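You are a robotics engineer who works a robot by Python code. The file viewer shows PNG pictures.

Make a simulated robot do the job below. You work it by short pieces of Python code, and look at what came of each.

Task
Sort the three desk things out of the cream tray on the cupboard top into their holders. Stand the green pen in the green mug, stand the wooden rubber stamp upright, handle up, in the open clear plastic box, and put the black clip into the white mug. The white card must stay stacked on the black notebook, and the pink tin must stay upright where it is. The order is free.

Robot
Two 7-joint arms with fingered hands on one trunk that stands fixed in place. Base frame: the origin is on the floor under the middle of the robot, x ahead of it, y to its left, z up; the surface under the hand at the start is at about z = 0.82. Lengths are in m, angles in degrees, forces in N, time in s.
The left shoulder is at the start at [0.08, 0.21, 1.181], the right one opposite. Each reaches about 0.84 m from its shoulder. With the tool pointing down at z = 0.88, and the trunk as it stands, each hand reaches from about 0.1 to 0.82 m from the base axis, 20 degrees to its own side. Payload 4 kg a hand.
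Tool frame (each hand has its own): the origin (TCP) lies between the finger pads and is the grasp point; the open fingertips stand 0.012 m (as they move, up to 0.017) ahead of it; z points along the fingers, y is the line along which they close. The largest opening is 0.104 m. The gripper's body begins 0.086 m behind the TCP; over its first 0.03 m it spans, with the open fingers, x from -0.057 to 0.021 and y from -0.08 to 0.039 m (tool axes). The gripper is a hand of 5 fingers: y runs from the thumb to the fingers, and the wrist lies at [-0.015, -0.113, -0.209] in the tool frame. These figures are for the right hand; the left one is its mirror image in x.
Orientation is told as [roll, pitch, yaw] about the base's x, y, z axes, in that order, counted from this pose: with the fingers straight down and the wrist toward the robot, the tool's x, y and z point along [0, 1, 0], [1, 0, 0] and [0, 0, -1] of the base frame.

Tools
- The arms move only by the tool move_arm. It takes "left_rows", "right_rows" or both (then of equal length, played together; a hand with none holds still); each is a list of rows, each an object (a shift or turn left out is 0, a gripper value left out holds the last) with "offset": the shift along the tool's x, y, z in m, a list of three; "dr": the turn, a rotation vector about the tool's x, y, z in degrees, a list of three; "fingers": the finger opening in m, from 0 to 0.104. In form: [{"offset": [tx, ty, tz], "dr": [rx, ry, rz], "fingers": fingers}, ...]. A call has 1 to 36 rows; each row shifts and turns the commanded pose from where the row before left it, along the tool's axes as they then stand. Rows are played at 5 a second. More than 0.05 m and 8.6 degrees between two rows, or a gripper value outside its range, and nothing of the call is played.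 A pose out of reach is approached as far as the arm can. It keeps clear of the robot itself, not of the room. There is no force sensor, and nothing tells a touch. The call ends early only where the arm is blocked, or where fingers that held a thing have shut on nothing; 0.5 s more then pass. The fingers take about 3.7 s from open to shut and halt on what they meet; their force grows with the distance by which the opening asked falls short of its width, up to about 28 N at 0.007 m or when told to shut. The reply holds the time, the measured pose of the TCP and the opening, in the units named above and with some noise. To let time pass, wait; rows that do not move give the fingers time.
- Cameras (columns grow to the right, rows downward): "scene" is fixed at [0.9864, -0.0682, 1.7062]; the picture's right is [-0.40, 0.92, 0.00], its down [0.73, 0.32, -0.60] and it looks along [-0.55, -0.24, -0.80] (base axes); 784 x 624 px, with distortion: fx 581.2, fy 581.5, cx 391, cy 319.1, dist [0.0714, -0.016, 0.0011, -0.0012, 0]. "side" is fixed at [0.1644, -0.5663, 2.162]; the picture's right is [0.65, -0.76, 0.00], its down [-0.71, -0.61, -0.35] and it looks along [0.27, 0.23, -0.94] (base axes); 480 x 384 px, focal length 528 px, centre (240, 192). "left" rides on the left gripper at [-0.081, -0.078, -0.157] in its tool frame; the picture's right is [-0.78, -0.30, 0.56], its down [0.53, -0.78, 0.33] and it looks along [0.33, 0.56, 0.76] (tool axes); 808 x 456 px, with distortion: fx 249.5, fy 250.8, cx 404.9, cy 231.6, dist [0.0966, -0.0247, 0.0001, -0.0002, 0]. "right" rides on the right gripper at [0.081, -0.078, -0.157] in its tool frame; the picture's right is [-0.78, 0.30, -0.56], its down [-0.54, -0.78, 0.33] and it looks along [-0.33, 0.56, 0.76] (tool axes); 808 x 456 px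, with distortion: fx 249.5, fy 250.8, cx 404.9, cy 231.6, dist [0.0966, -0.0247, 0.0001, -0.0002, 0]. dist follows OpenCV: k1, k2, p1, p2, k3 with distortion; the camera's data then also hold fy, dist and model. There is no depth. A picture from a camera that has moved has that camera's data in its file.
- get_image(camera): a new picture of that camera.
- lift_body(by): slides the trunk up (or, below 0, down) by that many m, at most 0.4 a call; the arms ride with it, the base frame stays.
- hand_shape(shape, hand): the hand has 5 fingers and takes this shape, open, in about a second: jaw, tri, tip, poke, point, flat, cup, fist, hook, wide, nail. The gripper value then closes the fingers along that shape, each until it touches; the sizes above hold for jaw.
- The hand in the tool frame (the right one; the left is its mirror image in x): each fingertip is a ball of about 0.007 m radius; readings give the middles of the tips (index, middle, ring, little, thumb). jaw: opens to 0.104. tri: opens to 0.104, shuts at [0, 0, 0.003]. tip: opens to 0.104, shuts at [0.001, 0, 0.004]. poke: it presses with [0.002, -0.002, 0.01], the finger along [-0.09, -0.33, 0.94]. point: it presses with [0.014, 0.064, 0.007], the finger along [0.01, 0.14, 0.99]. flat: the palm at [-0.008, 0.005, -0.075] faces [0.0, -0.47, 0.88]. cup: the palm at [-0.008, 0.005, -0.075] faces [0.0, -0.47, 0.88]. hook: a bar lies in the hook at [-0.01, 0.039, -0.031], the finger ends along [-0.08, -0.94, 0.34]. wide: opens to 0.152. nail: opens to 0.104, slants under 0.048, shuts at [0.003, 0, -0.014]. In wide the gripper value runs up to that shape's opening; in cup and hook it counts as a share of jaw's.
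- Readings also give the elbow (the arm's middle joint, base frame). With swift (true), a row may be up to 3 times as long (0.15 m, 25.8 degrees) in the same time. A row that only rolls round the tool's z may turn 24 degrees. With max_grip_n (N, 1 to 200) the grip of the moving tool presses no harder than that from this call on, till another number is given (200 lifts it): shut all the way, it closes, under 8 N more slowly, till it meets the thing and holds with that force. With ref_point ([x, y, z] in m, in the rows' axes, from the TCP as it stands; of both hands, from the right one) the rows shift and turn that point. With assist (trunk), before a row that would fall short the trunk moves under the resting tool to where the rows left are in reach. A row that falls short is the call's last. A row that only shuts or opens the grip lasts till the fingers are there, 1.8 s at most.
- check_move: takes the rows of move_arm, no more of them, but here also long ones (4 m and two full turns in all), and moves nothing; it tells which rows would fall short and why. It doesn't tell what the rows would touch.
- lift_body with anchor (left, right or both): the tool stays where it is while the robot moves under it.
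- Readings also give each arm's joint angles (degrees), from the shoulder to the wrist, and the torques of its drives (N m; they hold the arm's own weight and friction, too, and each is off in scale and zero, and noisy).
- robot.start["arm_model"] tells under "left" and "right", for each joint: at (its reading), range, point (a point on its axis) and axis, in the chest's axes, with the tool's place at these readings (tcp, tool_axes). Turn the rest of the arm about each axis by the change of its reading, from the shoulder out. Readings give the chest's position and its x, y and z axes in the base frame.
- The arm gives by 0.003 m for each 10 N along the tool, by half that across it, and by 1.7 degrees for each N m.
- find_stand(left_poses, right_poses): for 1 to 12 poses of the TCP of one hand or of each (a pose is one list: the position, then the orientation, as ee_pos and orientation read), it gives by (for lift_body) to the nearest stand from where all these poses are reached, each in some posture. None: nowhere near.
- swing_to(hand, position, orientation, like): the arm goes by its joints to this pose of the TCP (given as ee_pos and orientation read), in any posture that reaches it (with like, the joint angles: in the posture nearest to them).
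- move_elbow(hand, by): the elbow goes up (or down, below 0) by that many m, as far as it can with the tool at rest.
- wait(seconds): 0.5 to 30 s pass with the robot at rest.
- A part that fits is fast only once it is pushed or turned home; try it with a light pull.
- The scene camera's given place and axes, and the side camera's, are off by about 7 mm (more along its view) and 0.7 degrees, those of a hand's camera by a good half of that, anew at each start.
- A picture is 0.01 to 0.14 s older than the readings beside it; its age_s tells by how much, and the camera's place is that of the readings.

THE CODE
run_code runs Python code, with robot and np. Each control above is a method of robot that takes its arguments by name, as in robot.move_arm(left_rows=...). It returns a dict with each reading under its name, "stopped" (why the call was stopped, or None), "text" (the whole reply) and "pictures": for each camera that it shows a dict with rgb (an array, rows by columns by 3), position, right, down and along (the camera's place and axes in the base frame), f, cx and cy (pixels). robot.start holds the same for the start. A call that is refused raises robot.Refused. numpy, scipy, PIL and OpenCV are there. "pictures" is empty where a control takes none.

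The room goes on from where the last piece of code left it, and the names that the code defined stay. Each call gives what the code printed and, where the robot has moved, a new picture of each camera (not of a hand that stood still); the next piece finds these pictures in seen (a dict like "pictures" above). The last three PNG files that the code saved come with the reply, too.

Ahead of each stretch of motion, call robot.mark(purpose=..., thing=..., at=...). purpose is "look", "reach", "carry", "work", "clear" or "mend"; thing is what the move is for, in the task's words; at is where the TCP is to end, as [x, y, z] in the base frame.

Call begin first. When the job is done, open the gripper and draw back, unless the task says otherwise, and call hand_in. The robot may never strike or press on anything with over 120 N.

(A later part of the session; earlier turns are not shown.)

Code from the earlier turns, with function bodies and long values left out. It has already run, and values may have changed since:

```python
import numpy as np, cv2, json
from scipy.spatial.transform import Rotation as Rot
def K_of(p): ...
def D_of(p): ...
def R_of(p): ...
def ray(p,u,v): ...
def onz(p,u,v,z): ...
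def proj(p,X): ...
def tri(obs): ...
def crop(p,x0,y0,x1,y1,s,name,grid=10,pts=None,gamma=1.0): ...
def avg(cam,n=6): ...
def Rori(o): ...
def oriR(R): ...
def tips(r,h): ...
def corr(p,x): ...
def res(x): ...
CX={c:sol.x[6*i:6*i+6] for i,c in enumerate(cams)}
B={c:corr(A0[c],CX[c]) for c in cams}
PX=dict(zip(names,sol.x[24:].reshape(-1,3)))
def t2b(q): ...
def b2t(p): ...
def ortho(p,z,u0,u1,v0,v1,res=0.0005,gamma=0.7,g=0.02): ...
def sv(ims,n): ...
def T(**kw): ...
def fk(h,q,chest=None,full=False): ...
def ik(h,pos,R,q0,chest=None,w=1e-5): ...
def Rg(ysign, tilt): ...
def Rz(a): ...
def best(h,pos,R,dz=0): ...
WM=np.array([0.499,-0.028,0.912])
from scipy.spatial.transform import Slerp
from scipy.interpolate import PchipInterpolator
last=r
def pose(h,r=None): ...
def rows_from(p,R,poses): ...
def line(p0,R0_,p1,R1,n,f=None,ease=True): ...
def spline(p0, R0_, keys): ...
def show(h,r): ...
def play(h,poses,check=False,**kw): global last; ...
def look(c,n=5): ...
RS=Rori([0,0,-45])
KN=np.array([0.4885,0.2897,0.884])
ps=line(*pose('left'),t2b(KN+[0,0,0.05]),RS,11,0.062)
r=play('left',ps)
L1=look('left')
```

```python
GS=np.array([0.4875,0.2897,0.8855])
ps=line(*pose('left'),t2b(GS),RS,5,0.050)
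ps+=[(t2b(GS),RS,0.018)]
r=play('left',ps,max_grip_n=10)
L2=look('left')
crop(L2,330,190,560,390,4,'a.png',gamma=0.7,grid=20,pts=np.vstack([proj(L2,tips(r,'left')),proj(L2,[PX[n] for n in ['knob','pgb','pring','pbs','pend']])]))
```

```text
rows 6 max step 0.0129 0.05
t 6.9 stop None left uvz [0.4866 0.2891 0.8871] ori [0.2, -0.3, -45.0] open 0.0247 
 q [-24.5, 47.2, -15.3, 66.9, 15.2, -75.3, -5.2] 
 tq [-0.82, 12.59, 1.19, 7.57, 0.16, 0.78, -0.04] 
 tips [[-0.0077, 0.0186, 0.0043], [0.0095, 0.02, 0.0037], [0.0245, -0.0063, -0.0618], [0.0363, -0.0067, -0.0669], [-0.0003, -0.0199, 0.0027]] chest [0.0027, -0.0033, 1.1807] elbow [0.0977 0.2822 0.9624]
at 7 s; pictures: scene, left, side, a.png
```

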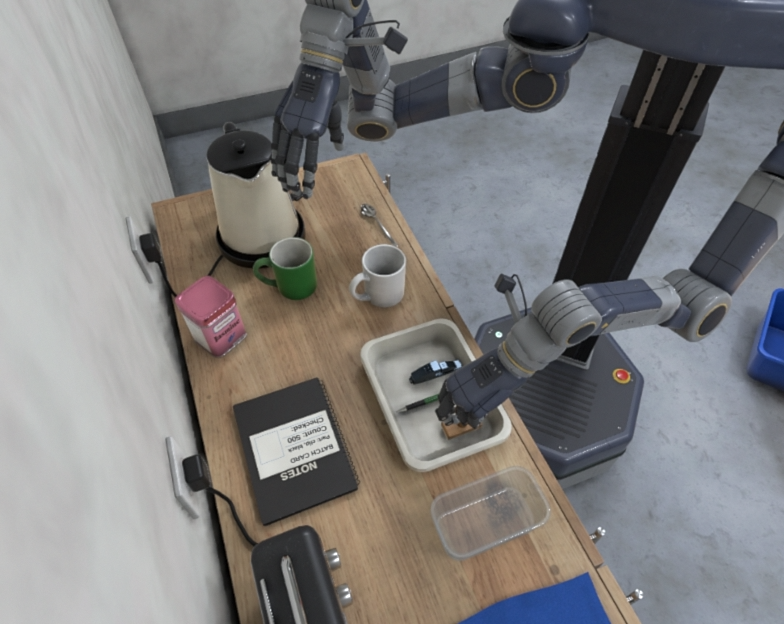

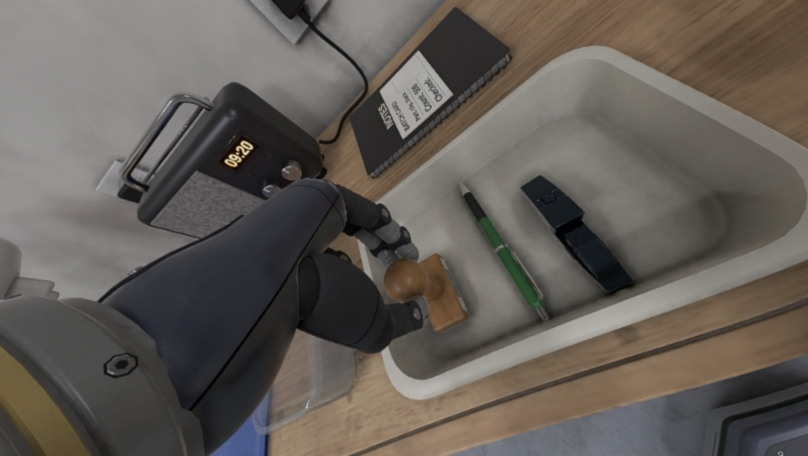

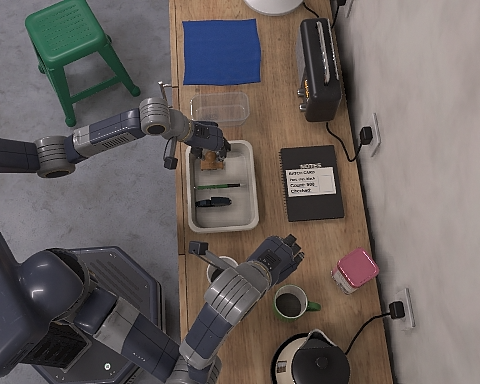

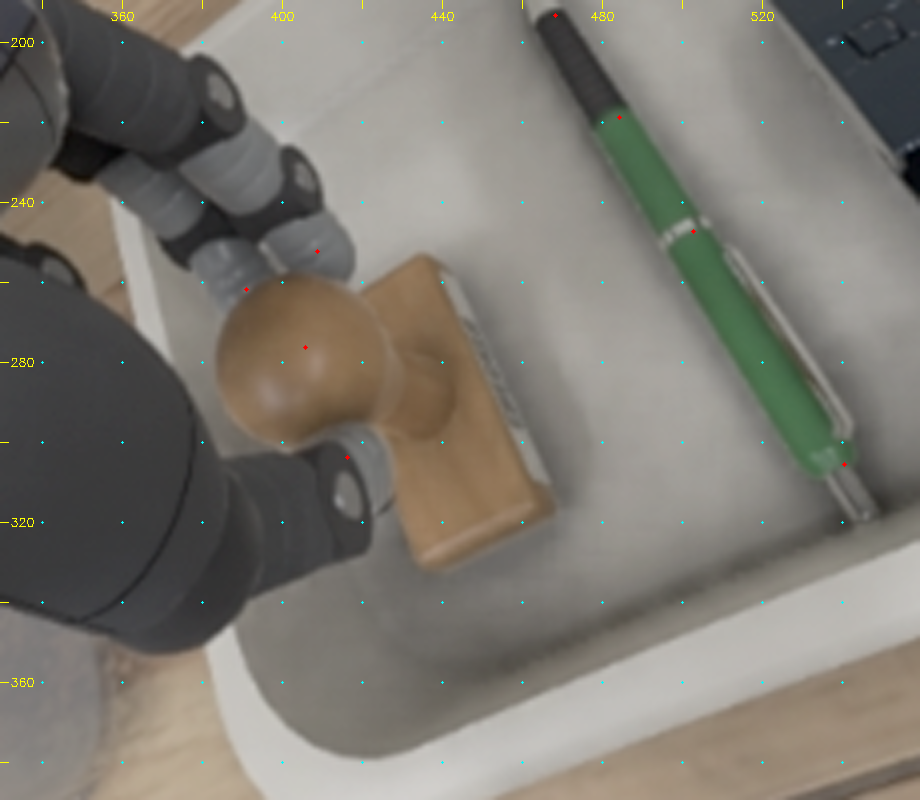

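```python
cs=np.array([[u,v,0.840] for u in (0.4585,0.5185) for v in (0.275,0.305)])
a=crop(L1,390,240,520,360,6,'a.png',gamma=0.7,grid=10,pts=proj(L1,t2b(cs)))
b=crop(L2,360,230,490,350,6,'a.png',gamma=0.7,grid=10,pts=proj(L2,t2b(cs)))
sv([a,b],'a.png')
S2=look('scene');D2=look('side')
a=crop(S2,425,390,500,450,8,'b.png',gamma=0.7,grid=10,pts=proj(S2,t2b(cs)))
b=crop(D2,190,140,240,180,12,'b.png',gamma=0.7,grid=10,pts=proj(D2,t2b(cs)))
sv([a,b],'b.png')
```

```text
at 7 s; pictures: a.png, b.png
```

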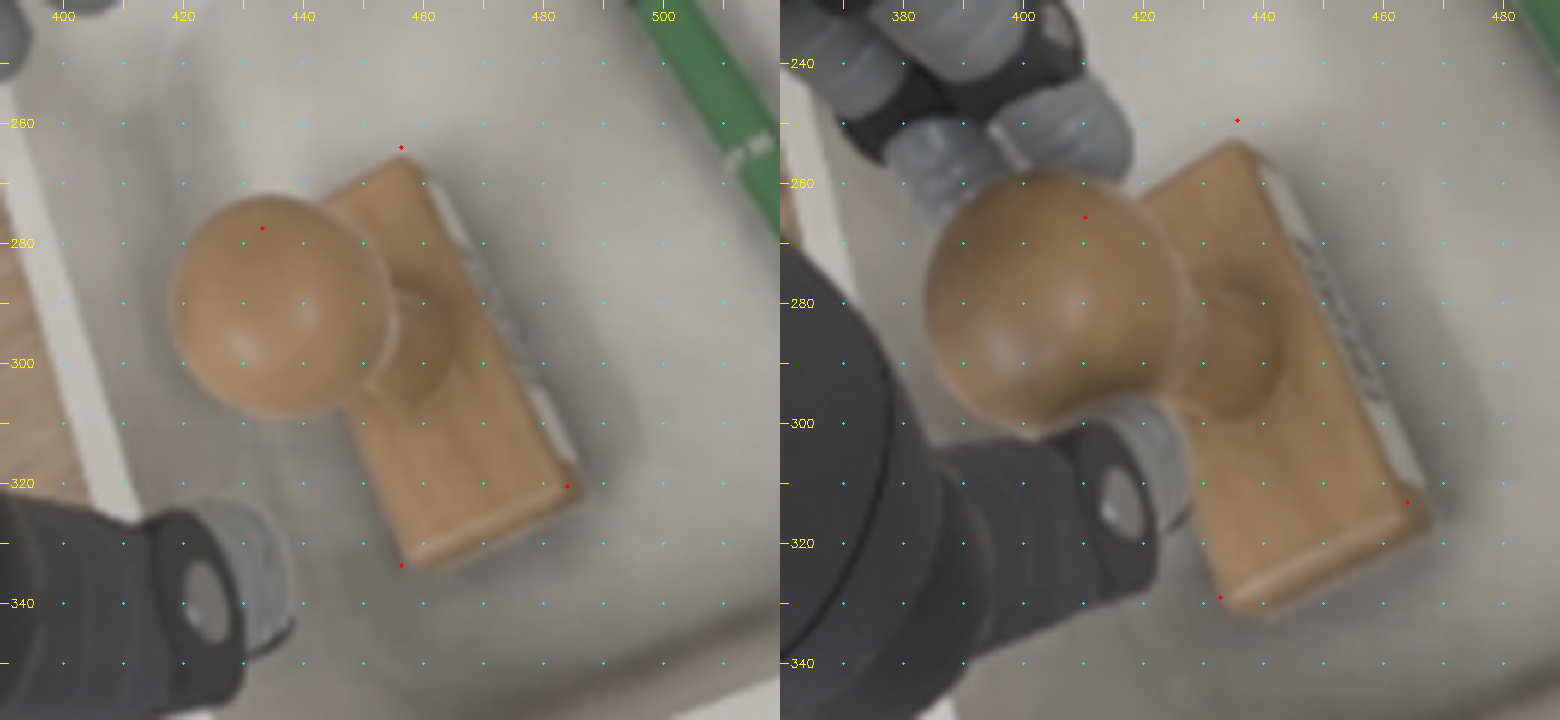

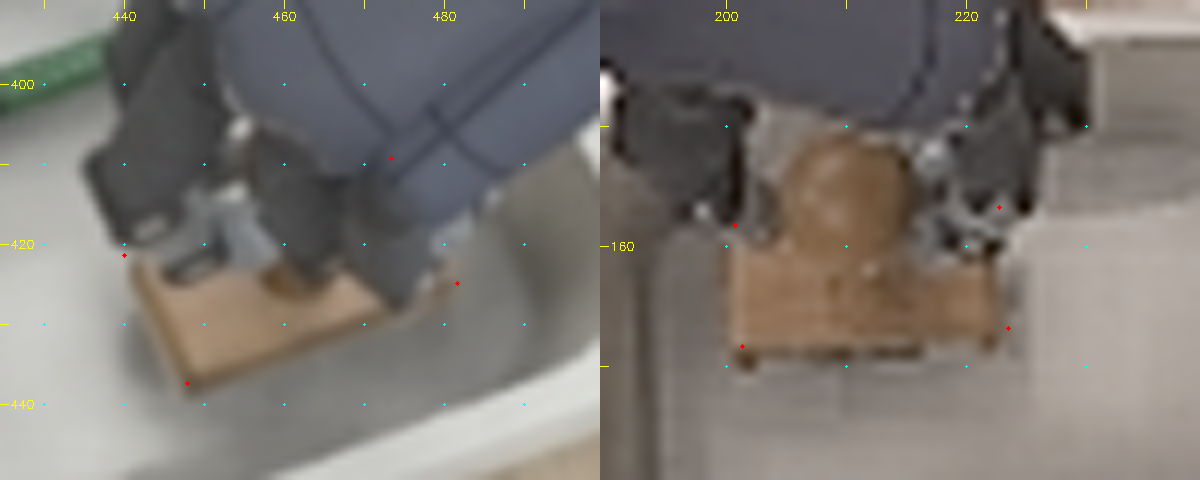

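```python
BX=np.array([0.519,0.440,0.8855])
robot.mark(purpose='carry',thing='wooden rubber stamp',at=t2b(BX).tolist())
p,R=pose('left');q=b2t(p)
ps=spline(p,R,[(1,t2b(q+[0,0,.007]),RS,None),(4,t2b(q+[0.001,0.002,.055]),RS,None),(7,t2b([0.499,0.345,0.972]),RS,None),(10,t2b([0.516,0.425,0.970]),RS,None),(12,t2b([0.519,0.440,0.950]),RS,None)])
r=play('left',ps)
L3=look('left');S3=look('scene');D3=look('side')
def rrect(u0,u1,v0,v1,z,rad,n=5):
    o=[]
    for cu,cv_,a0 in [(u1-rad,v1-rad,0),(u0+rad,v1-rad,90),(u0+rad,v0+rad,180),(u1-rad,v0+rad,270)]:
        for a in np.radians(np.linspace(a0,a0+90,n)): o.append([cu+rad*np.cos(a),cv_+rad*np.sin(a),z])
    return np.array(o)
bx=np.vstack([rrect(.439,.602,.394,.486,.872,.025),rrect(.452,.59,.407,.475,.823,.015),cs+b2t(pose('left')[0])-q+[-.002,0,0]])
a=crop(L3,330,180,560,400,3,'a.png',gamma=0.7,grid=20,pts=proj(L3,t2b(bx)))
b=crop(S3,415,440,565,572,5,'a.png',gamma=0.7,grid=20,pts=proj(S3,t2b(bx)))
sv([a,b],'a.png')
```

```text
rows 12 max step 0.032 0.36
t 9.8 stop None left uvz [0.5201 0.4395 0.9483] ori [-0.4, 0.0, -45.2] open 0.0258 
 q [-15.3, 69.2, -9.1, 37.7, 24.0, -72.4, -24.1] 
 tq [-0.49, 14.87, 0.78, 7.65, 0.37, 0.75, -0.02] 
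 tips [[-0.0077, 0.0186, 0.0043], [0.0095, 0.02, 0.0037], [0.0252, -0.0044, -0.0665], [0.0372, -0.0065, -0.0711], [0.0005, -0.0203, 0.0022]] chest [0.0033, -0.0031, 1.1807] elbow [0.1454 0.3421 1.0547]
at 10 s; pictures: scene, left, side, a.png
```

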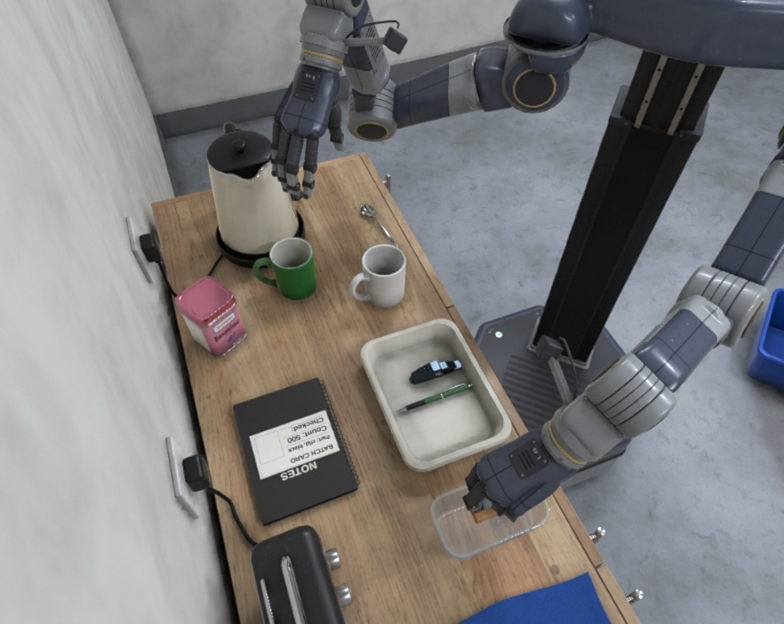

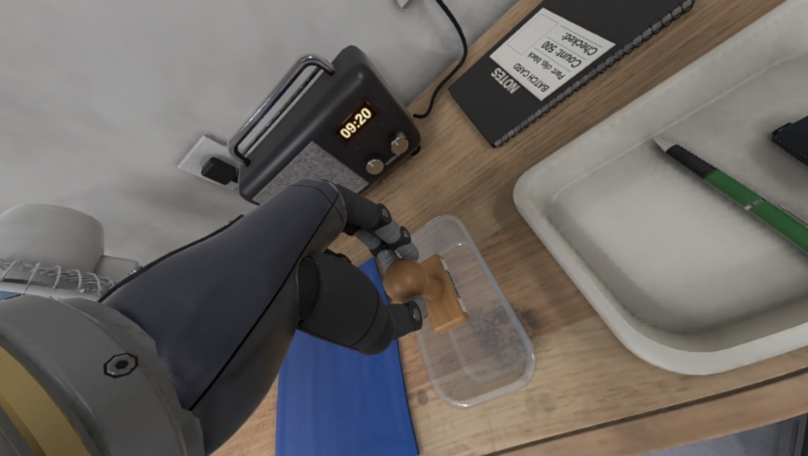

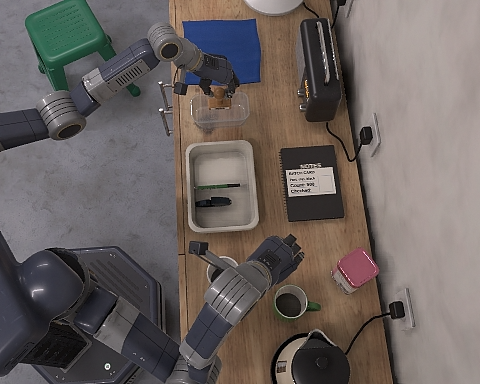

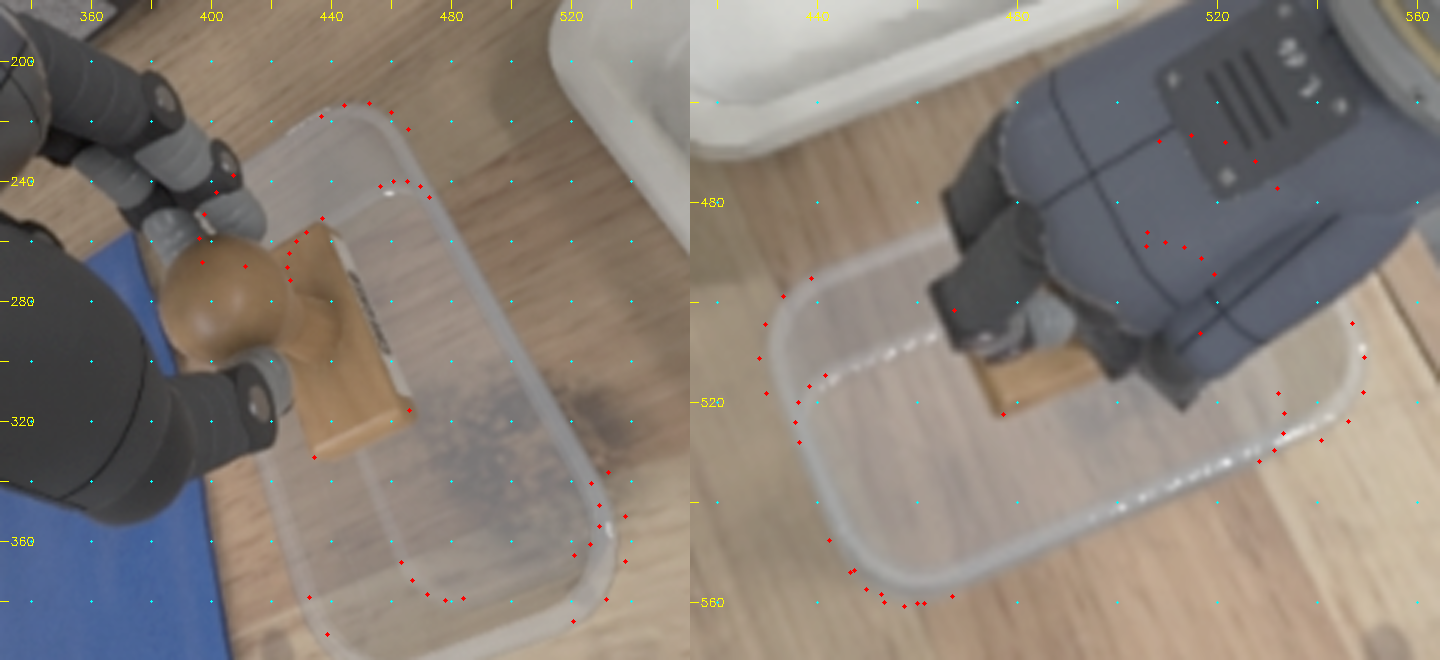

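```python
p,R=pose('left')
ps=spline(p,R,[(1,t2b([0.5195,0.4397,0.940]),RS,None),(4,t2b([0.519,0.440,0.898]),RS,None),(7,t2b([0.519,0.440,0.8850]),RS,None)])
r=play('left',ps)
L4=look('left')
a=crop(L3,360,220,500,370,5,'a.png',gamma=0.7,grid=10)
b=crop(L4,360,220,500,370,5,'a.png',gamma=0.7,grid=10)
sv([a,b],'a.png')
```

```text
rows 7 max step 0.0165 0.45
t 11.4 stop None left uvz [0.5184 0.4419 0.8851] ori [0.2, -0.3, -45.1] open 0.0259 
 q [-15.4, 63.7, -9.0, 35.5, 24.0, -64.9, -26.8] 
 tq [-1.03, 14.39, 0.6, 8.08, 0.42, 0.7, 0.0] 
 tips [[-0.0077, 0.0186, 0.0043], [0.0095, 0.0203, 0.0039], [0.0252, -0.0044, -0.0665], [0.0372, -0.0065, -0.0711], [0.0005, -0.0203, 0.0022]] chest [0.0032, -0.0031, 1.1807] elbow [0.1314 0.3387 1.0299]
at 11 s; pictures: scene, left, side, a.png
```

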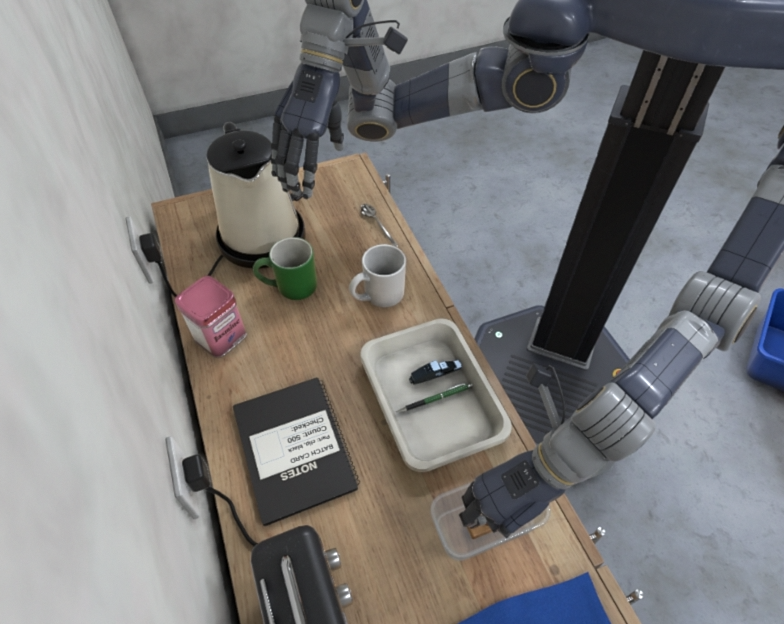

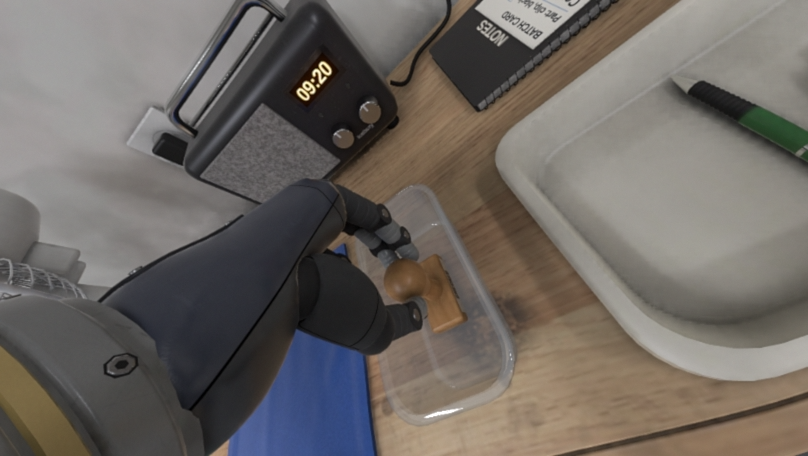

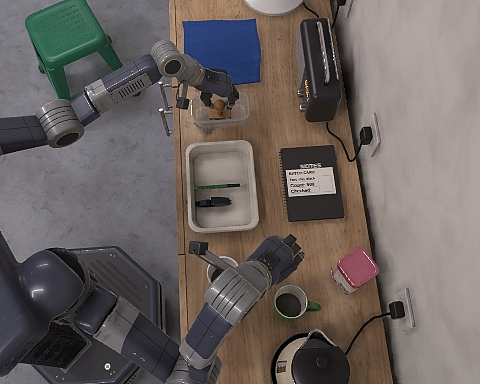

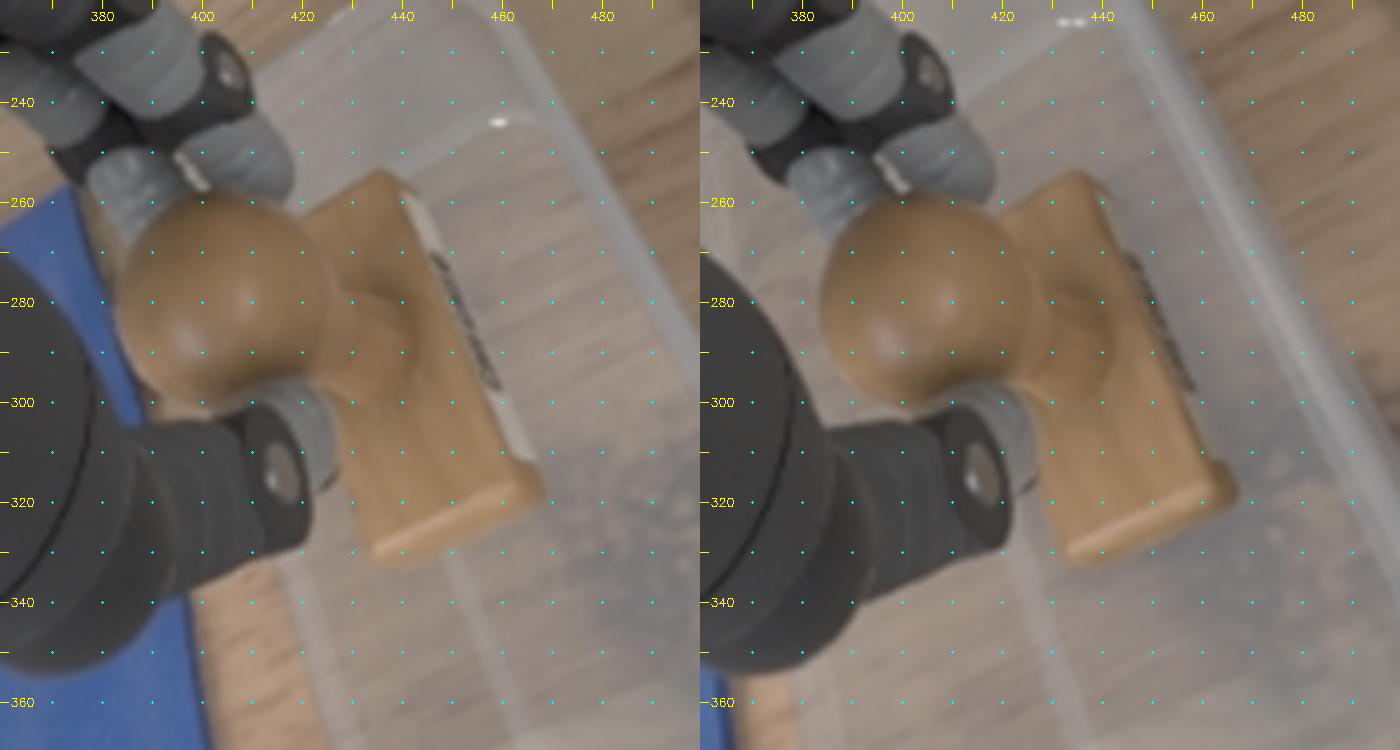

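```python
PK=np.array([0.475,0.455,1.01])
robot.mark(purpose='clear',thing='wooden rubber stamp',at=t2b(PK).tolist())
p,R=pose('left');q=b2t(p)
ps=[(p,R,0.052)]+spline(p,R,[(1,t2b(q+[0,0,.008]),R,0.06),(3,t2b(q+[-.002,0,.05]),R,0.06),(6,t2b(PK+[.005,-.001,-.008]),R,0.06),(7,t2b(PK),R,0.06)])
r=play('left',ps)
```

```text
rows 8 max step 0.03 0.0
t 14.7 stop None left uvz [0.4765 0.4543 1.0095] ori [0.2, -0.2, -45.1] open 0.0595 
 q [-11.2, 68.8, -8.2, 51.7, 24.3, -85.7, -22.9] 
 tq [-0.84, 13.96, 0.81, 6.36, 0.42, 0.67, -0.06] 
 tips [[-0.0088, 0.037, 0.0049], [0.0082, 0.0366, 0.004], [0.025, -0.0071, -0.0563], [0.0365, -0.0085, -0.0616], [0.0003, -0.0378, 0.0023]] chest [0.0032, -0.003, 1.1807] elbow [0.131  0.36   1.0555]
at 15 s; pictures: scene, left, side
```

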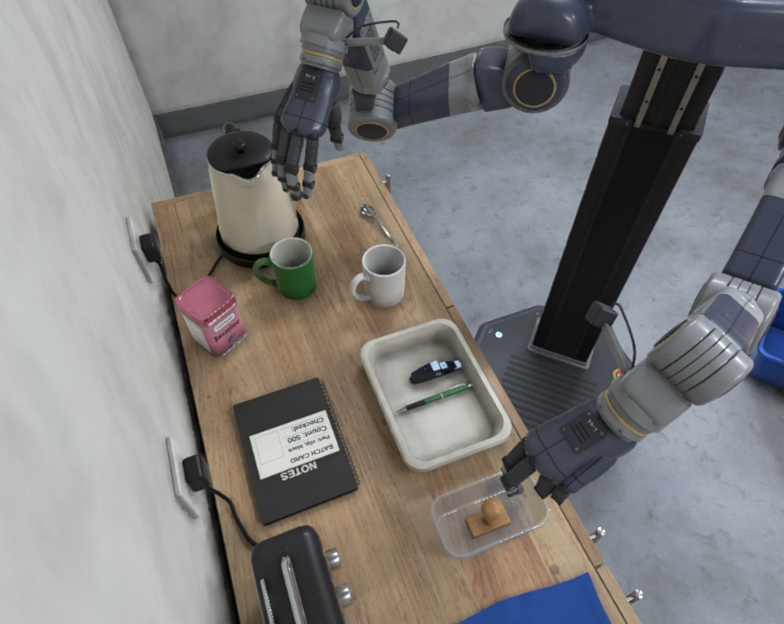

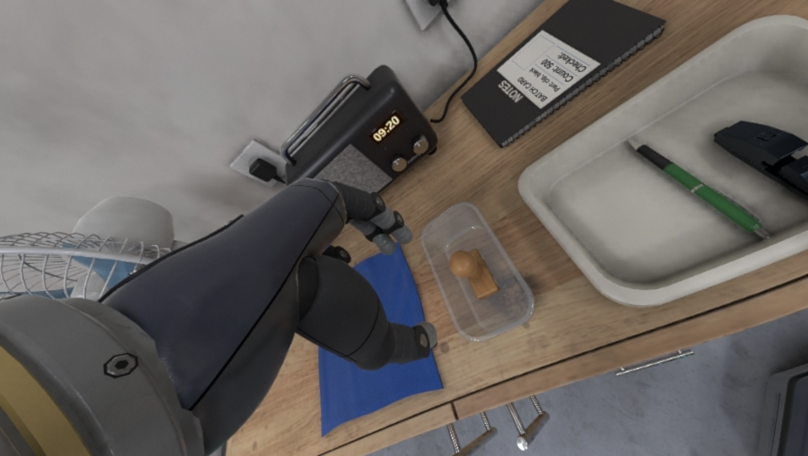

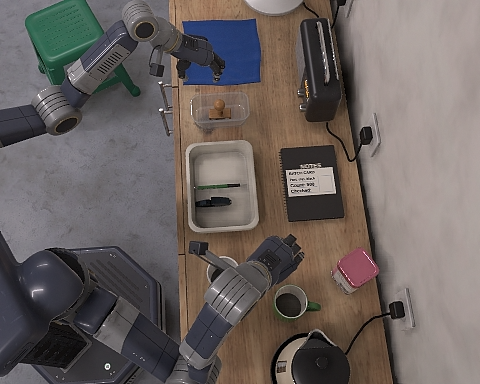

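```python
S5=look('scene');D5=look('side');L5=look('left');r5=last
a=crop(S5,490,400,620,515,7,'a.png',gamma=0.55,grid=10,pts=proj(S5,tips(r5,'left')))
b=crop(D5,155,30,245,120,9,'b.png',gamma=0.55,grid=10,pts=proj(D5,tips(r5,'left')))
c=crop(L5,270,165,460,385,4,'c.png',gamma=0.55,grid=10,pts=proj(L5,tips(r5,'left')))
```

```text
at 15 s; pictures: a.png, b.png, c.png
```

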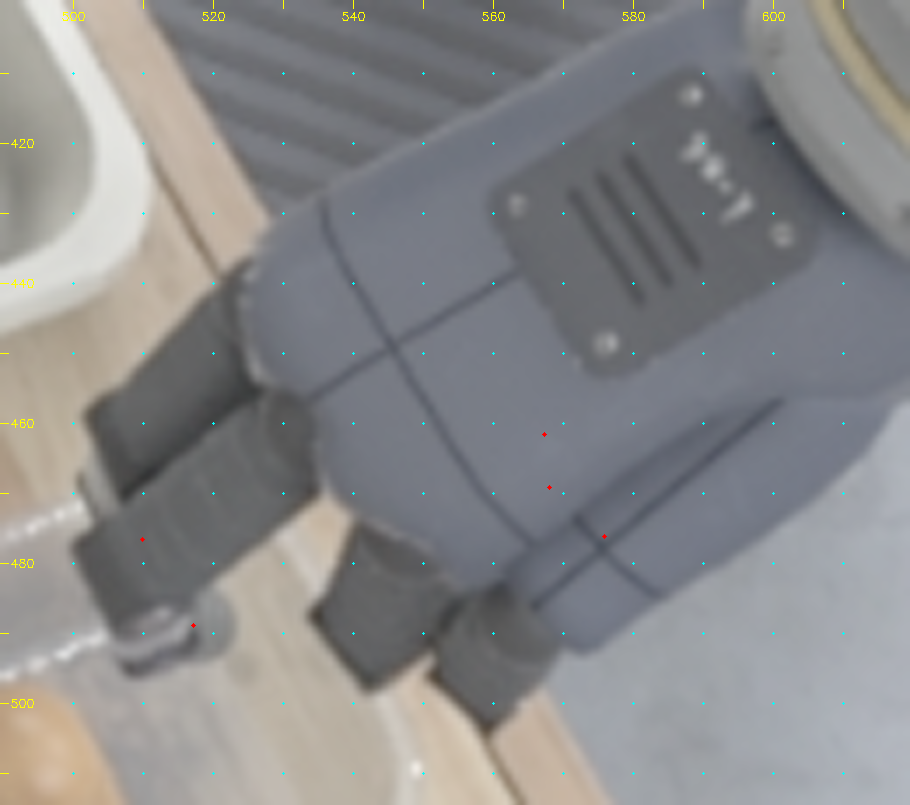

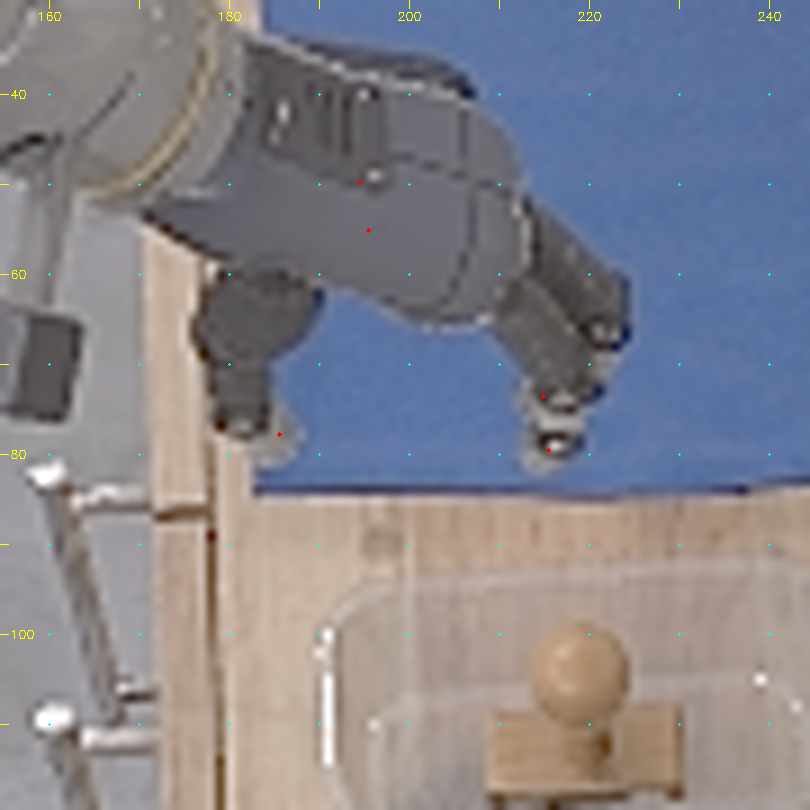

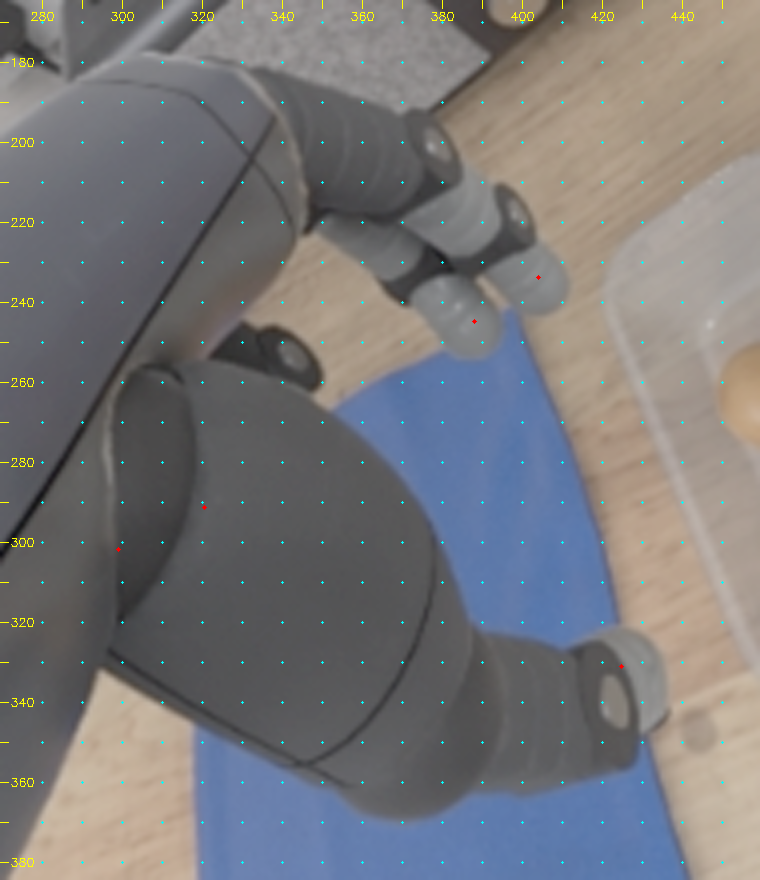

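```python
p,R=pose('left',r5)
def TT(obs): 
    X,e=tri(obs);return R.T@(X-p),e
print('PIP',TT([(L5,378.5,199.5),(D5,216.5,74.3)]))
print('DIP',TT([(L5,398,218),(D5,216,79)]))
print('thIP',TT([(L5,423,340),(D5,181.5,77.3)]))
print('idx tip',TT([(L5,403.5,235),(D5,215,79.5)]))
print('th tip',TT([(L5,425,333),(D5,184.5,78)]))
print('th mcp',TT([(L5,360,335),(D5,181.5,65)]))
def onx(pic,u,v,x,p,R):
    o,d=ray(pic,u,v);o=R.T@(o-p);d=R.T@d;return o+d*(x-o[0])/d[0]
for x in (0.016,0.02): print('ring cap',onx(L5,342.5,254,x,p,R))
print('ring knuckle',onx(S5,538,493,.028,p,R),'little knuckle',onx(S5,555,500,.044,p,R),'mid PIP',onx(S5,503,483,.010,p,R),onx(D5,222,66.5,.002,p,R))
print('ring base',onx(S5,548,479,.028,p,R),'little base',onx(S5,564,487,.046,p,R))
for nm,uv,x in [('PIP',(384.5,212),-.017),('DIP',(405,235),-.016),('thIP',(416,313),-.009),('thtip',(417,305),0)]: print(nm,'at .025',onx(L5,*uv,x,p,R))
for nm,uv,x in [('PIP',(375.5,202),-.017),('DIP',(391,209.5),-.016),('thIP',(430,354),-.009)]: print(nm,'at .104',onx(L5,*uv,x,p,R))
```

```text
PIP (array([-0.0205,  0.041 , -0.0385]), [0.0009, 0.0009])
DIP (array([-0.0178,  0.0389, -0.0132]), [0.0009, 0.0009])
thIP (array([-0.007 , -0.0463, -0.0147]), [0.0013, 0.0013])
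idx tip (array([-0.0084,  0.0361,  0.0046]), [0.0004, 0.0004])
th tip (array([-0.0019, -0.04  , -0.0014]), [0.0006, 0.0006])
th mcp (array([-0.002 , -0.042 , -0.0601]), [0.0011, 0.0011])
ring cap [ 0.016   0.0171 -0.0434]
ring cap [ 0.02    0.021  -0.0389]
ring knuckle [ 0.028   0.0251 -0.0214] little knuckle [ 0.044   0.0145 -0.03  ] mid PIP [ 0.01    0.065  -0.0452] [ 0.002   0.0557 -0.0348]
ring base [ 0.028   0.0212 -0.06  ] little base [ 0.046   0.0163 -0.076 ]
PIP at .025 [-0.017   0.0358 -0.0312]
DIP at .025 [-0.016   0.0248 -0.0102]
thIP at .025 [-0.009  -0.032  -0.0189]
thtip at .025 [ 0.     -0.0203  0.003 ]
PIP at .104 [-0.017   0.0408 -0.039 ]
DIP at .104 [-0.016   0.0462 -0.018 ]
thIP at .104 [-0.009  -0.0542 -0.0183]
at 15 s; pictures: none, as the robot has not moved
```

```python
a=crop(L1,520,190,640,320,6,'a.png',gamma=0.45,grid=10)
b=crop(L2,510,170,640,300,6,'a.png',gamma=0.45,grid=10)
sv([a,b],'a.png')
c=crop(L5,700,105,808,215,8,'b.png',gamma=0.45,grid=10)
```

```text
at 15 s; pictures: a.png, b.png
```

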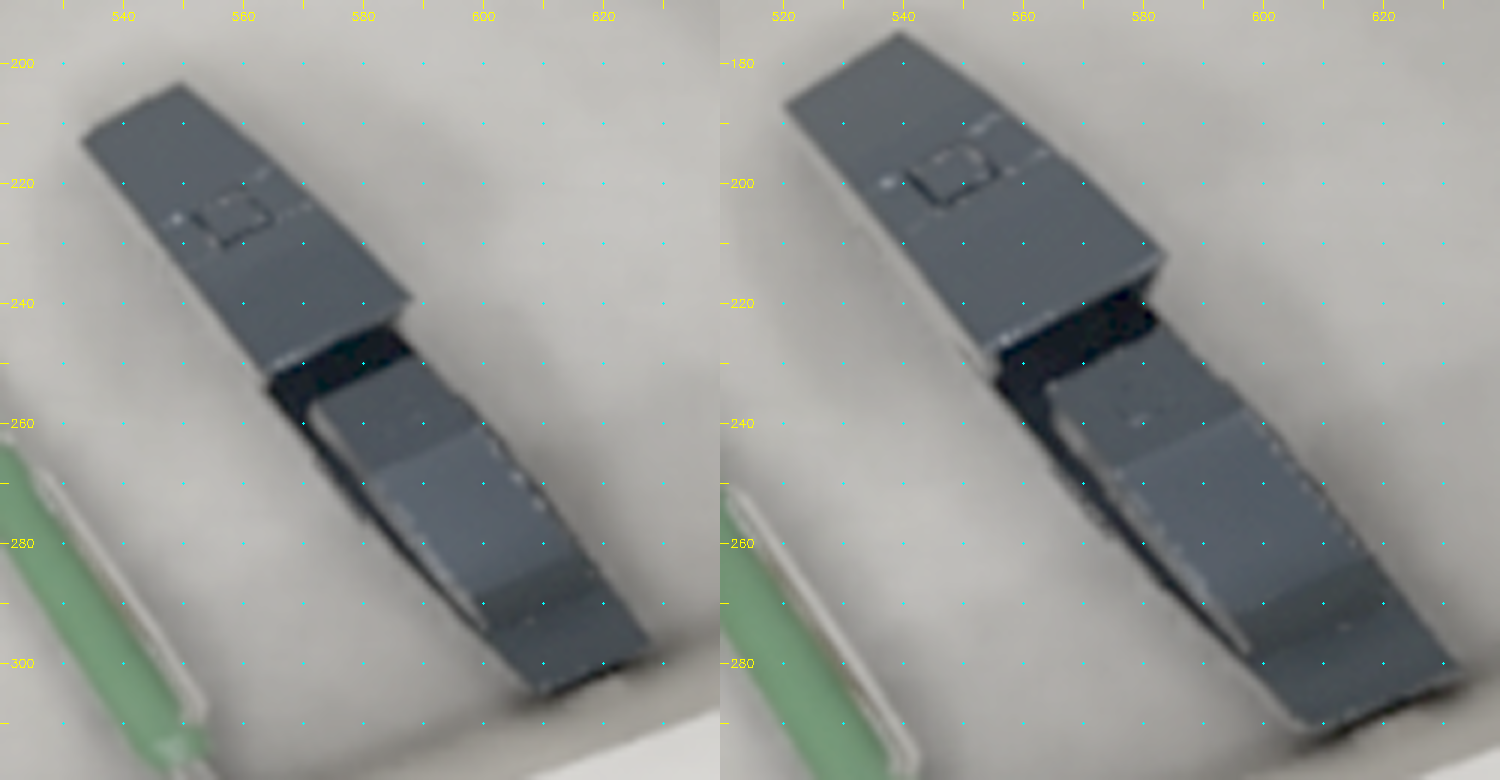

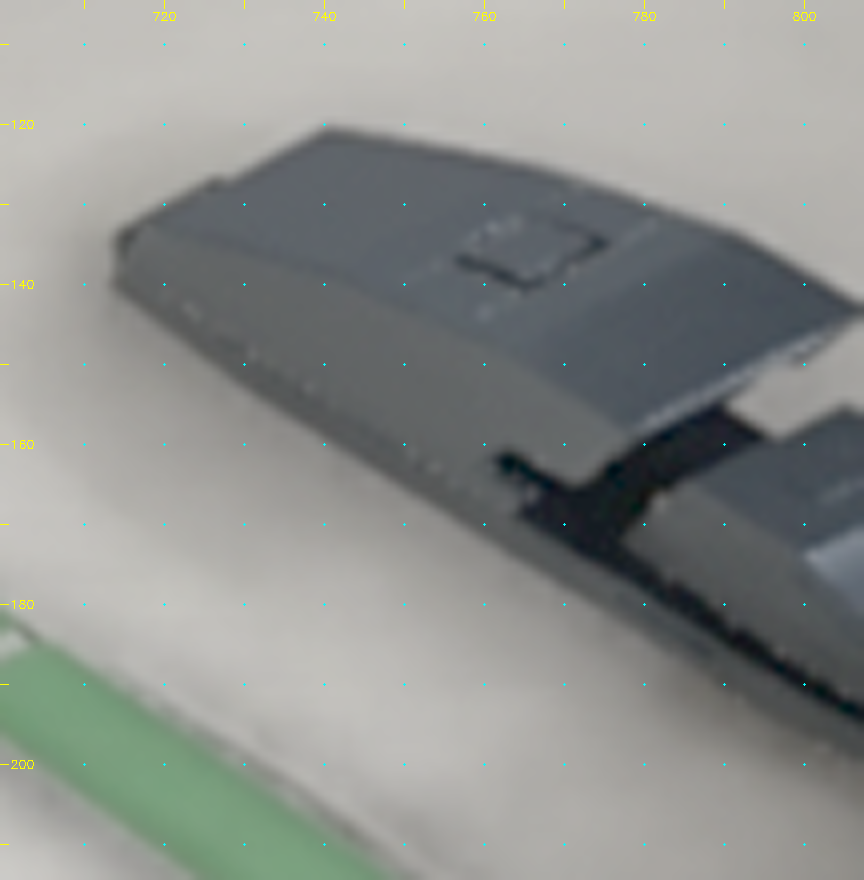

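```python
def T2(*obs):
    X,e=tri(obs);return b2t(X),e
print('nose +v',T2((L1,533,212.5),(L2,520,187),(L5,716.5,133),(B['right'],216.5,173.3),(B['left'],756.3,304.8)))
print('nose -v',T2((L1,549.7,203.3),(L2,539.5,174.5),(L5,740.5,120.3),(B['scene'],411,373),(B['left'],780.5,310.5)))
print('top +v',T2((L1,564,250.5),(L2,554.5,227),(L5,778,158),(B['right'],173,167.8),(B['left'],752.5,346.5)))
print('top -v',T2((L1,588.3,239),(L2,584,212),(L5,808,143.5),(B['left'],782.5,355)))
print('square',T2((L1,558,225.5),(L2,548,198.5),(L5,766,136),(B['right'],195,174),(B['left'],770,331)))
print('tail +v',T2((L1,609,305),(L2,607.5,291.5),(B['right'],129,177.5),(B['left'],743,388)))
print('tail -v',T2((L1,628.5,297.5),(L2,634,282),(B['left'],763,394.5),(B['scene'],458.5,359.5)))
def onv(pic,u,v,vv):
    o,d=ray(pic,u,v);o=b2t(o);d=b2t(d);return o+d*(vv-o[1])/d[1]
for uv in [(716.5,133),(742,139.5),(763,148.5),(778,158),(713.5,140),(730,152.5),(760,170.5),(790,188),(762,162),(772,165)]: print(uv,onv(L5,*uv,0.1895))
print('pen tip',T2((L1,477,204.5),(L2,461,181),(L5,626,139),(B['left'],707.5,256),(B['scene'],395.5,411.3)))
print('pen button',T2((L1,558,327),(L2,546,320),(B['right'],122,151),(B['scene'],472,384.3)))
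```

```text
nose +v (array([0.5268, 0.1877, 0.8368]), [0.0006, 0.0014, 0.0006, 0.0004, 0.0009])
nose -v (array([0.5262, 0.1719, 0.8378]), [0.0007, 0.0014, 0.0004, 0.0005, 0.0011])
top +v (array([0.4796, 0.189 , 0.8494]), [0.0008, 0.0007, 0.0004, 0.0006, 0.0005])
top -v (array([0.479 , 0.1705, 0.8497]), [0.0003, 0.001, 0.0006, 0.0011])
square (array([0.5001, 0.1799, 0.8488]), [0.0005, 0.0013, 0.0008, 0.0009, 0.0011])
tail +v (array([0.4361, 0.1869, 0.8288]), [0.0008, 0.0013, 0.0005, 0.001])
tail -v (array([0.4359, 0.1738, 0.8311]), [0.0008, 0.0009, 0.001, 0.0005])
(716.5, 133) [0.526  0.1895 0.8387]
(742, 139.5) [0.5067 0.1895 0.8474]
(763, 148.5) [0.491  0.1895 0.8504]
(778, 158) [0.4793 0.1895 0.8497]
(713.5, 140) [0.5255 0.1895 0.8285]
(730, 152.5) [0.5089 0.1895 0.8252]
(760, 170.5) [0.483  0.1895 0.8254]
(790, 188) [0.46   0.1895 0.8268]
(762, 162) [0.4858 0.1895 0.836 ]
(772, 165) [0.4793 0.1895 0.8391]
pen tip (array([0.5765, 0.2256, 0.8258]), [0.0014, 0.0011, 0.0013, 0.0008, 0.0009])
pen button (array([0.435 , 0.2264, 0.828 ]), [0.0012, 0.0014, 0.0008, 0.0007])
at 15 s; pictures: none, as the robot has not moved
```

```python
def chain(c,n=6):
    c=np.array(c,float);return np.vstack([np.linspace(c[i],c[i+1],n) for i in range(len(c)-1)])
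def hand_tri(w):
    t=w/2+.007;k=(t-.0195)
    return np.vstack([chain([[.008,t,.004,.0075],[.009,t+.006,-.011,.0085],[.010,.036+.3*k,-.031,.0095],[.011,.025,-.072,.012],[.008,-.02,-.13,.014]]),
     chain([[-.009,t,.004,.0075],[-.009,t+.014,-.008,.0085],[-.009,.048+.35*k,-.028,.0095],[-.009,.028,-.068,.012]]),
     chain([[0,-t,.003,.008],[0,-t-.012,-.018,.010],[0,-.036-.3*k,-.05,.015],[0,-.035,-.10,.02]]),
     chain([[-.028,.021,-.065,.01],[-.028,.02,-.03,.0095],[-.026,-.003,-.035,.008],[-.025,-.007,-.06,.007]]),
     chain([[-.046,-.02,-.125,.012],[-.046,.016,-.076,.012],[-.043,.012,-.038,.0095],[-.039,-.006,-.043,.008],[-.036,-.007,-.065,.007]]),
     chain([[-.015,-.03,-.12,.03],[-.015,-.07,-.155,.04],[-.015,-.113,-.209,.05]]),[[.081,-.078,-.157,.025]]])
def mugdist(P,M,ri=.034,ro=.040,zf=.828):
    rr=np.hypot(P[:,0]-M[0],P[:,1]-M[1]);dr=np.abs(rr-(ri+ro)/2)-(ro-ri)/2;dz=P[:,2]-M[2]
    return np.hypot(np.maximum(dr,0),np.maximum(dz,0))+np.minimum(np.maximum(dr,dz),0)
def traydist(P):
    rim=np.vstack([np.linspace(a,b,20) for a,b in zip(rrect(.429,.588,.109,.335,.854,.02),np.roll(rrect(.429,.588,.109,.335,.854,.02),1,0))])
    return np.min(np.linalg.norm(P[:,None]-rim[None],axis=2),1)-.003
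def place(Hm,q,R): return b2t(t2b(q)+Hm[:,:3]@R.T)
clipP=np.array([[u,v,z] for u,z,hw in [(.436,.827,.007),(.436,.831,.007),(.46,.824,.009),(.465,.843,.007),(.48,.824,.0095),(.48,.85,.0095),(.492,.85,.0095),(.507,.847,.009),(.507,.824,.009),(.526,.838,.008),(.526,.828,.008),(.533,.832,.005)] for v in (.1797-hw,.1797+hw)])
for al in [15,20,25,30]:
    Rp=Rg(1,-al);qp=np.array([.506,.1797,.8355])-b2t(Rp[:,2])*.0035
    Hm=hand_tri(.034);P=place(Hm,qp,Rp);print('alpha',al,'tray',np.min(traydist(P)-Hm[:,3]).round(4),'floor',np.min(P[:,2]-Hm[:,3]-.823).round(4),'pen',np.min(np.hypot(P[:,1]-.2255,P[:,2]-.828)-.005-Hm[:,3]).round(4))
    ct=(t2b(clipP)-t2b(qp))@Rp;Hm=hand_tri(.028)
    for be in [30,35,40,45,50,55,60,65]:
        Rm=Rg(1,be);bb=None
        for du in np.arange(-.01,.03,.002):
          for dv in np.arange(-.01,.006,.002):
            for dz in np.arange(.04,-.03,-.001):
                q=WM+[du,dv,dz]
                if np.min(mugdist(place(Hm,q,Rm),WM)-Hm[:,3])<.003 or np.min(mugdist(place(ct,q,Rm),WM))<.003: break
                if np.hypot(*(place(ct,q,Rm)[0]-WM)[:2])<.034 and (bb is None or dz<bb[2]): bb=(du,dv,dz,place(ct,q,Rm)[:,2].min())
        print('  beta',be,None if bb is None else np.round(bb,4))
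```

```text
alpha 15 tray 0.0193 floor 0.0022 pen 0.0042
  beta 30 [0.016  0.     0.012  0.8655]
  beta 35 [0.01  0.    0.008 0.858]
  beta 40 [ 0.006  -0.002   0.008   0.8551]
  beta 45 [ 0.004  -0.002   0.008   0.8527]
  beta 50 [ 0.     -0.004   0.009   0.8517]
  beta 55 [ 0.002  -0.004   0.01    0.8513]
  beta 60 [ 0.     -0.006   0.011   0.8514]
  beta 65 [ 0.     -0.01    0.012   0.8521]
alpha 20 tray 0.0148 floor 0.0015 pen 0.0035
  beta 30 [0.01   0.     0.009  0.8589]
  beta 35 [0.008  0.     0.007  0.8539]
  beta 40 [ 0.004  -0.002   0.007   0.8514]
  beta 45 [ 0.004  -0.002   0.008   0.8505]
  beta 50 [ 0.     -0.004   0.009   0.8501]
  beta 55 [ 0.002  -0.004   0.01    0.8502]
  beta 60 [ 0.     -0.006   0.011   0.8508]
  beta 65 [ 0.    -0.01   0.012  0.852]
alpha 25 tray 0.0098 floor 0.0007 pen 0.0026
  beta 30 [0.006  0.     0.007  0.8538]
  beta 35 [ 0.002  -0.002   0.007   0.8513]
  beta 40 [ 0.004  -0.002   0.007   0.8493]
  beta 45 [ 0.004  -0.002   0.008   0.8488]
  beta 50 [ 0.     -0.004   0.009   0.8489]
  beta 55 [ 0.002  -0.004   0.01    0.8496]
  beta 60 [ 0.     -0.006   0.011   0.8508]
  beta 65 [ 0.     -0.01    0.012   0.8525]
alpha 30 tray 0.0046 floor 0.0001 pen 0.0016
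  beta 30 [ 0.     -0.002   0.007   0.8511]
  beta 35 [ 0.002  -0.002   0.007   0.8491]
  beta 40 [ 0.004  -0.002   0.007   0.8476]
  beta 45 [ 0.004  -0.002   0.008   0.8477]
  beta 50 [ 0.     -0.004   0.009   0.8483]
  beta 55 [ 0.002  -0.004   0.01    0.8495]
  beta 60 [ 0.     -0.006   0.011   0.8512]
  beta 65 [ 0.     -0.01    0.012   0.8532]
at 15 s; pictures: none, as the robot has not moved
```

```python
RC=Rg(1,-12); CG=np.array([0.5175,0.1797,0.8345])   # middle between the tips
robot.mark(purpose='reach',thing='black clip',at=t2b(CG+[0,0,.004]).tolist())
last=robot.hand_shape(shape='tip',hand='right');show('right',last)
CGt=t2b(CG)-RC@np.array([0.001,0,0.004])
p,R=pose('right')
pre=CGt-RC[:,2]*0.04
sl=Slerp([0,1],Rot.from_matrix([R,RC]))
ps=spline(p,R,[(1,t2b(b2t(p)+[-.002,.012,-.004]),sl(.05).as_matrix(),.038),(7,t2b([.548,.115,1.005]),sl(.65).as_matrix(),.038),(11,t2b([.533,.174,.912]),RC,.038),(13,pre,RC,.038)])
c=play('right',ps+line(pre,RC,CGt,RC,3),check=True)
```

```text
t 15.6 stop None right uvz [ 0.5877 -0.0592  1.1224] ori [0.1, 0.1, 0.0] open 0.0977 
 q [79.2, 70.8, -27.4, 101.2, 71.2, -115.4, -1.0] 
 tq [0.14, 10.86, 3.43, 0.39, 0.03, 0.85, 0.13] 
 tips [[-0.0004, 0.0579, 0.0013], [-0.0091, -0.004, -0.0431], [-0.0257, -0.0071, -0.0519], [-0.0362, -0.0094, -0.055], [0.0002, -0.058, 0.0023]] chest [0.0031, -0.003, 1.1807] elbow [ 0.432  -0.2556  1.0654]
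rows 16 max step 0.0398 4.65
every row is in reach
right fingertips at the last pose, as now bent (base frame): [[0.533, -0.198, 0.838], [0.502, -0.254, 0.88], [0.512, -0.269, 0.886], [0.52, -0.279, 0.888], [0.45, -0.28, 0.838]]
at 16 s; pictures: scene, right, side
```

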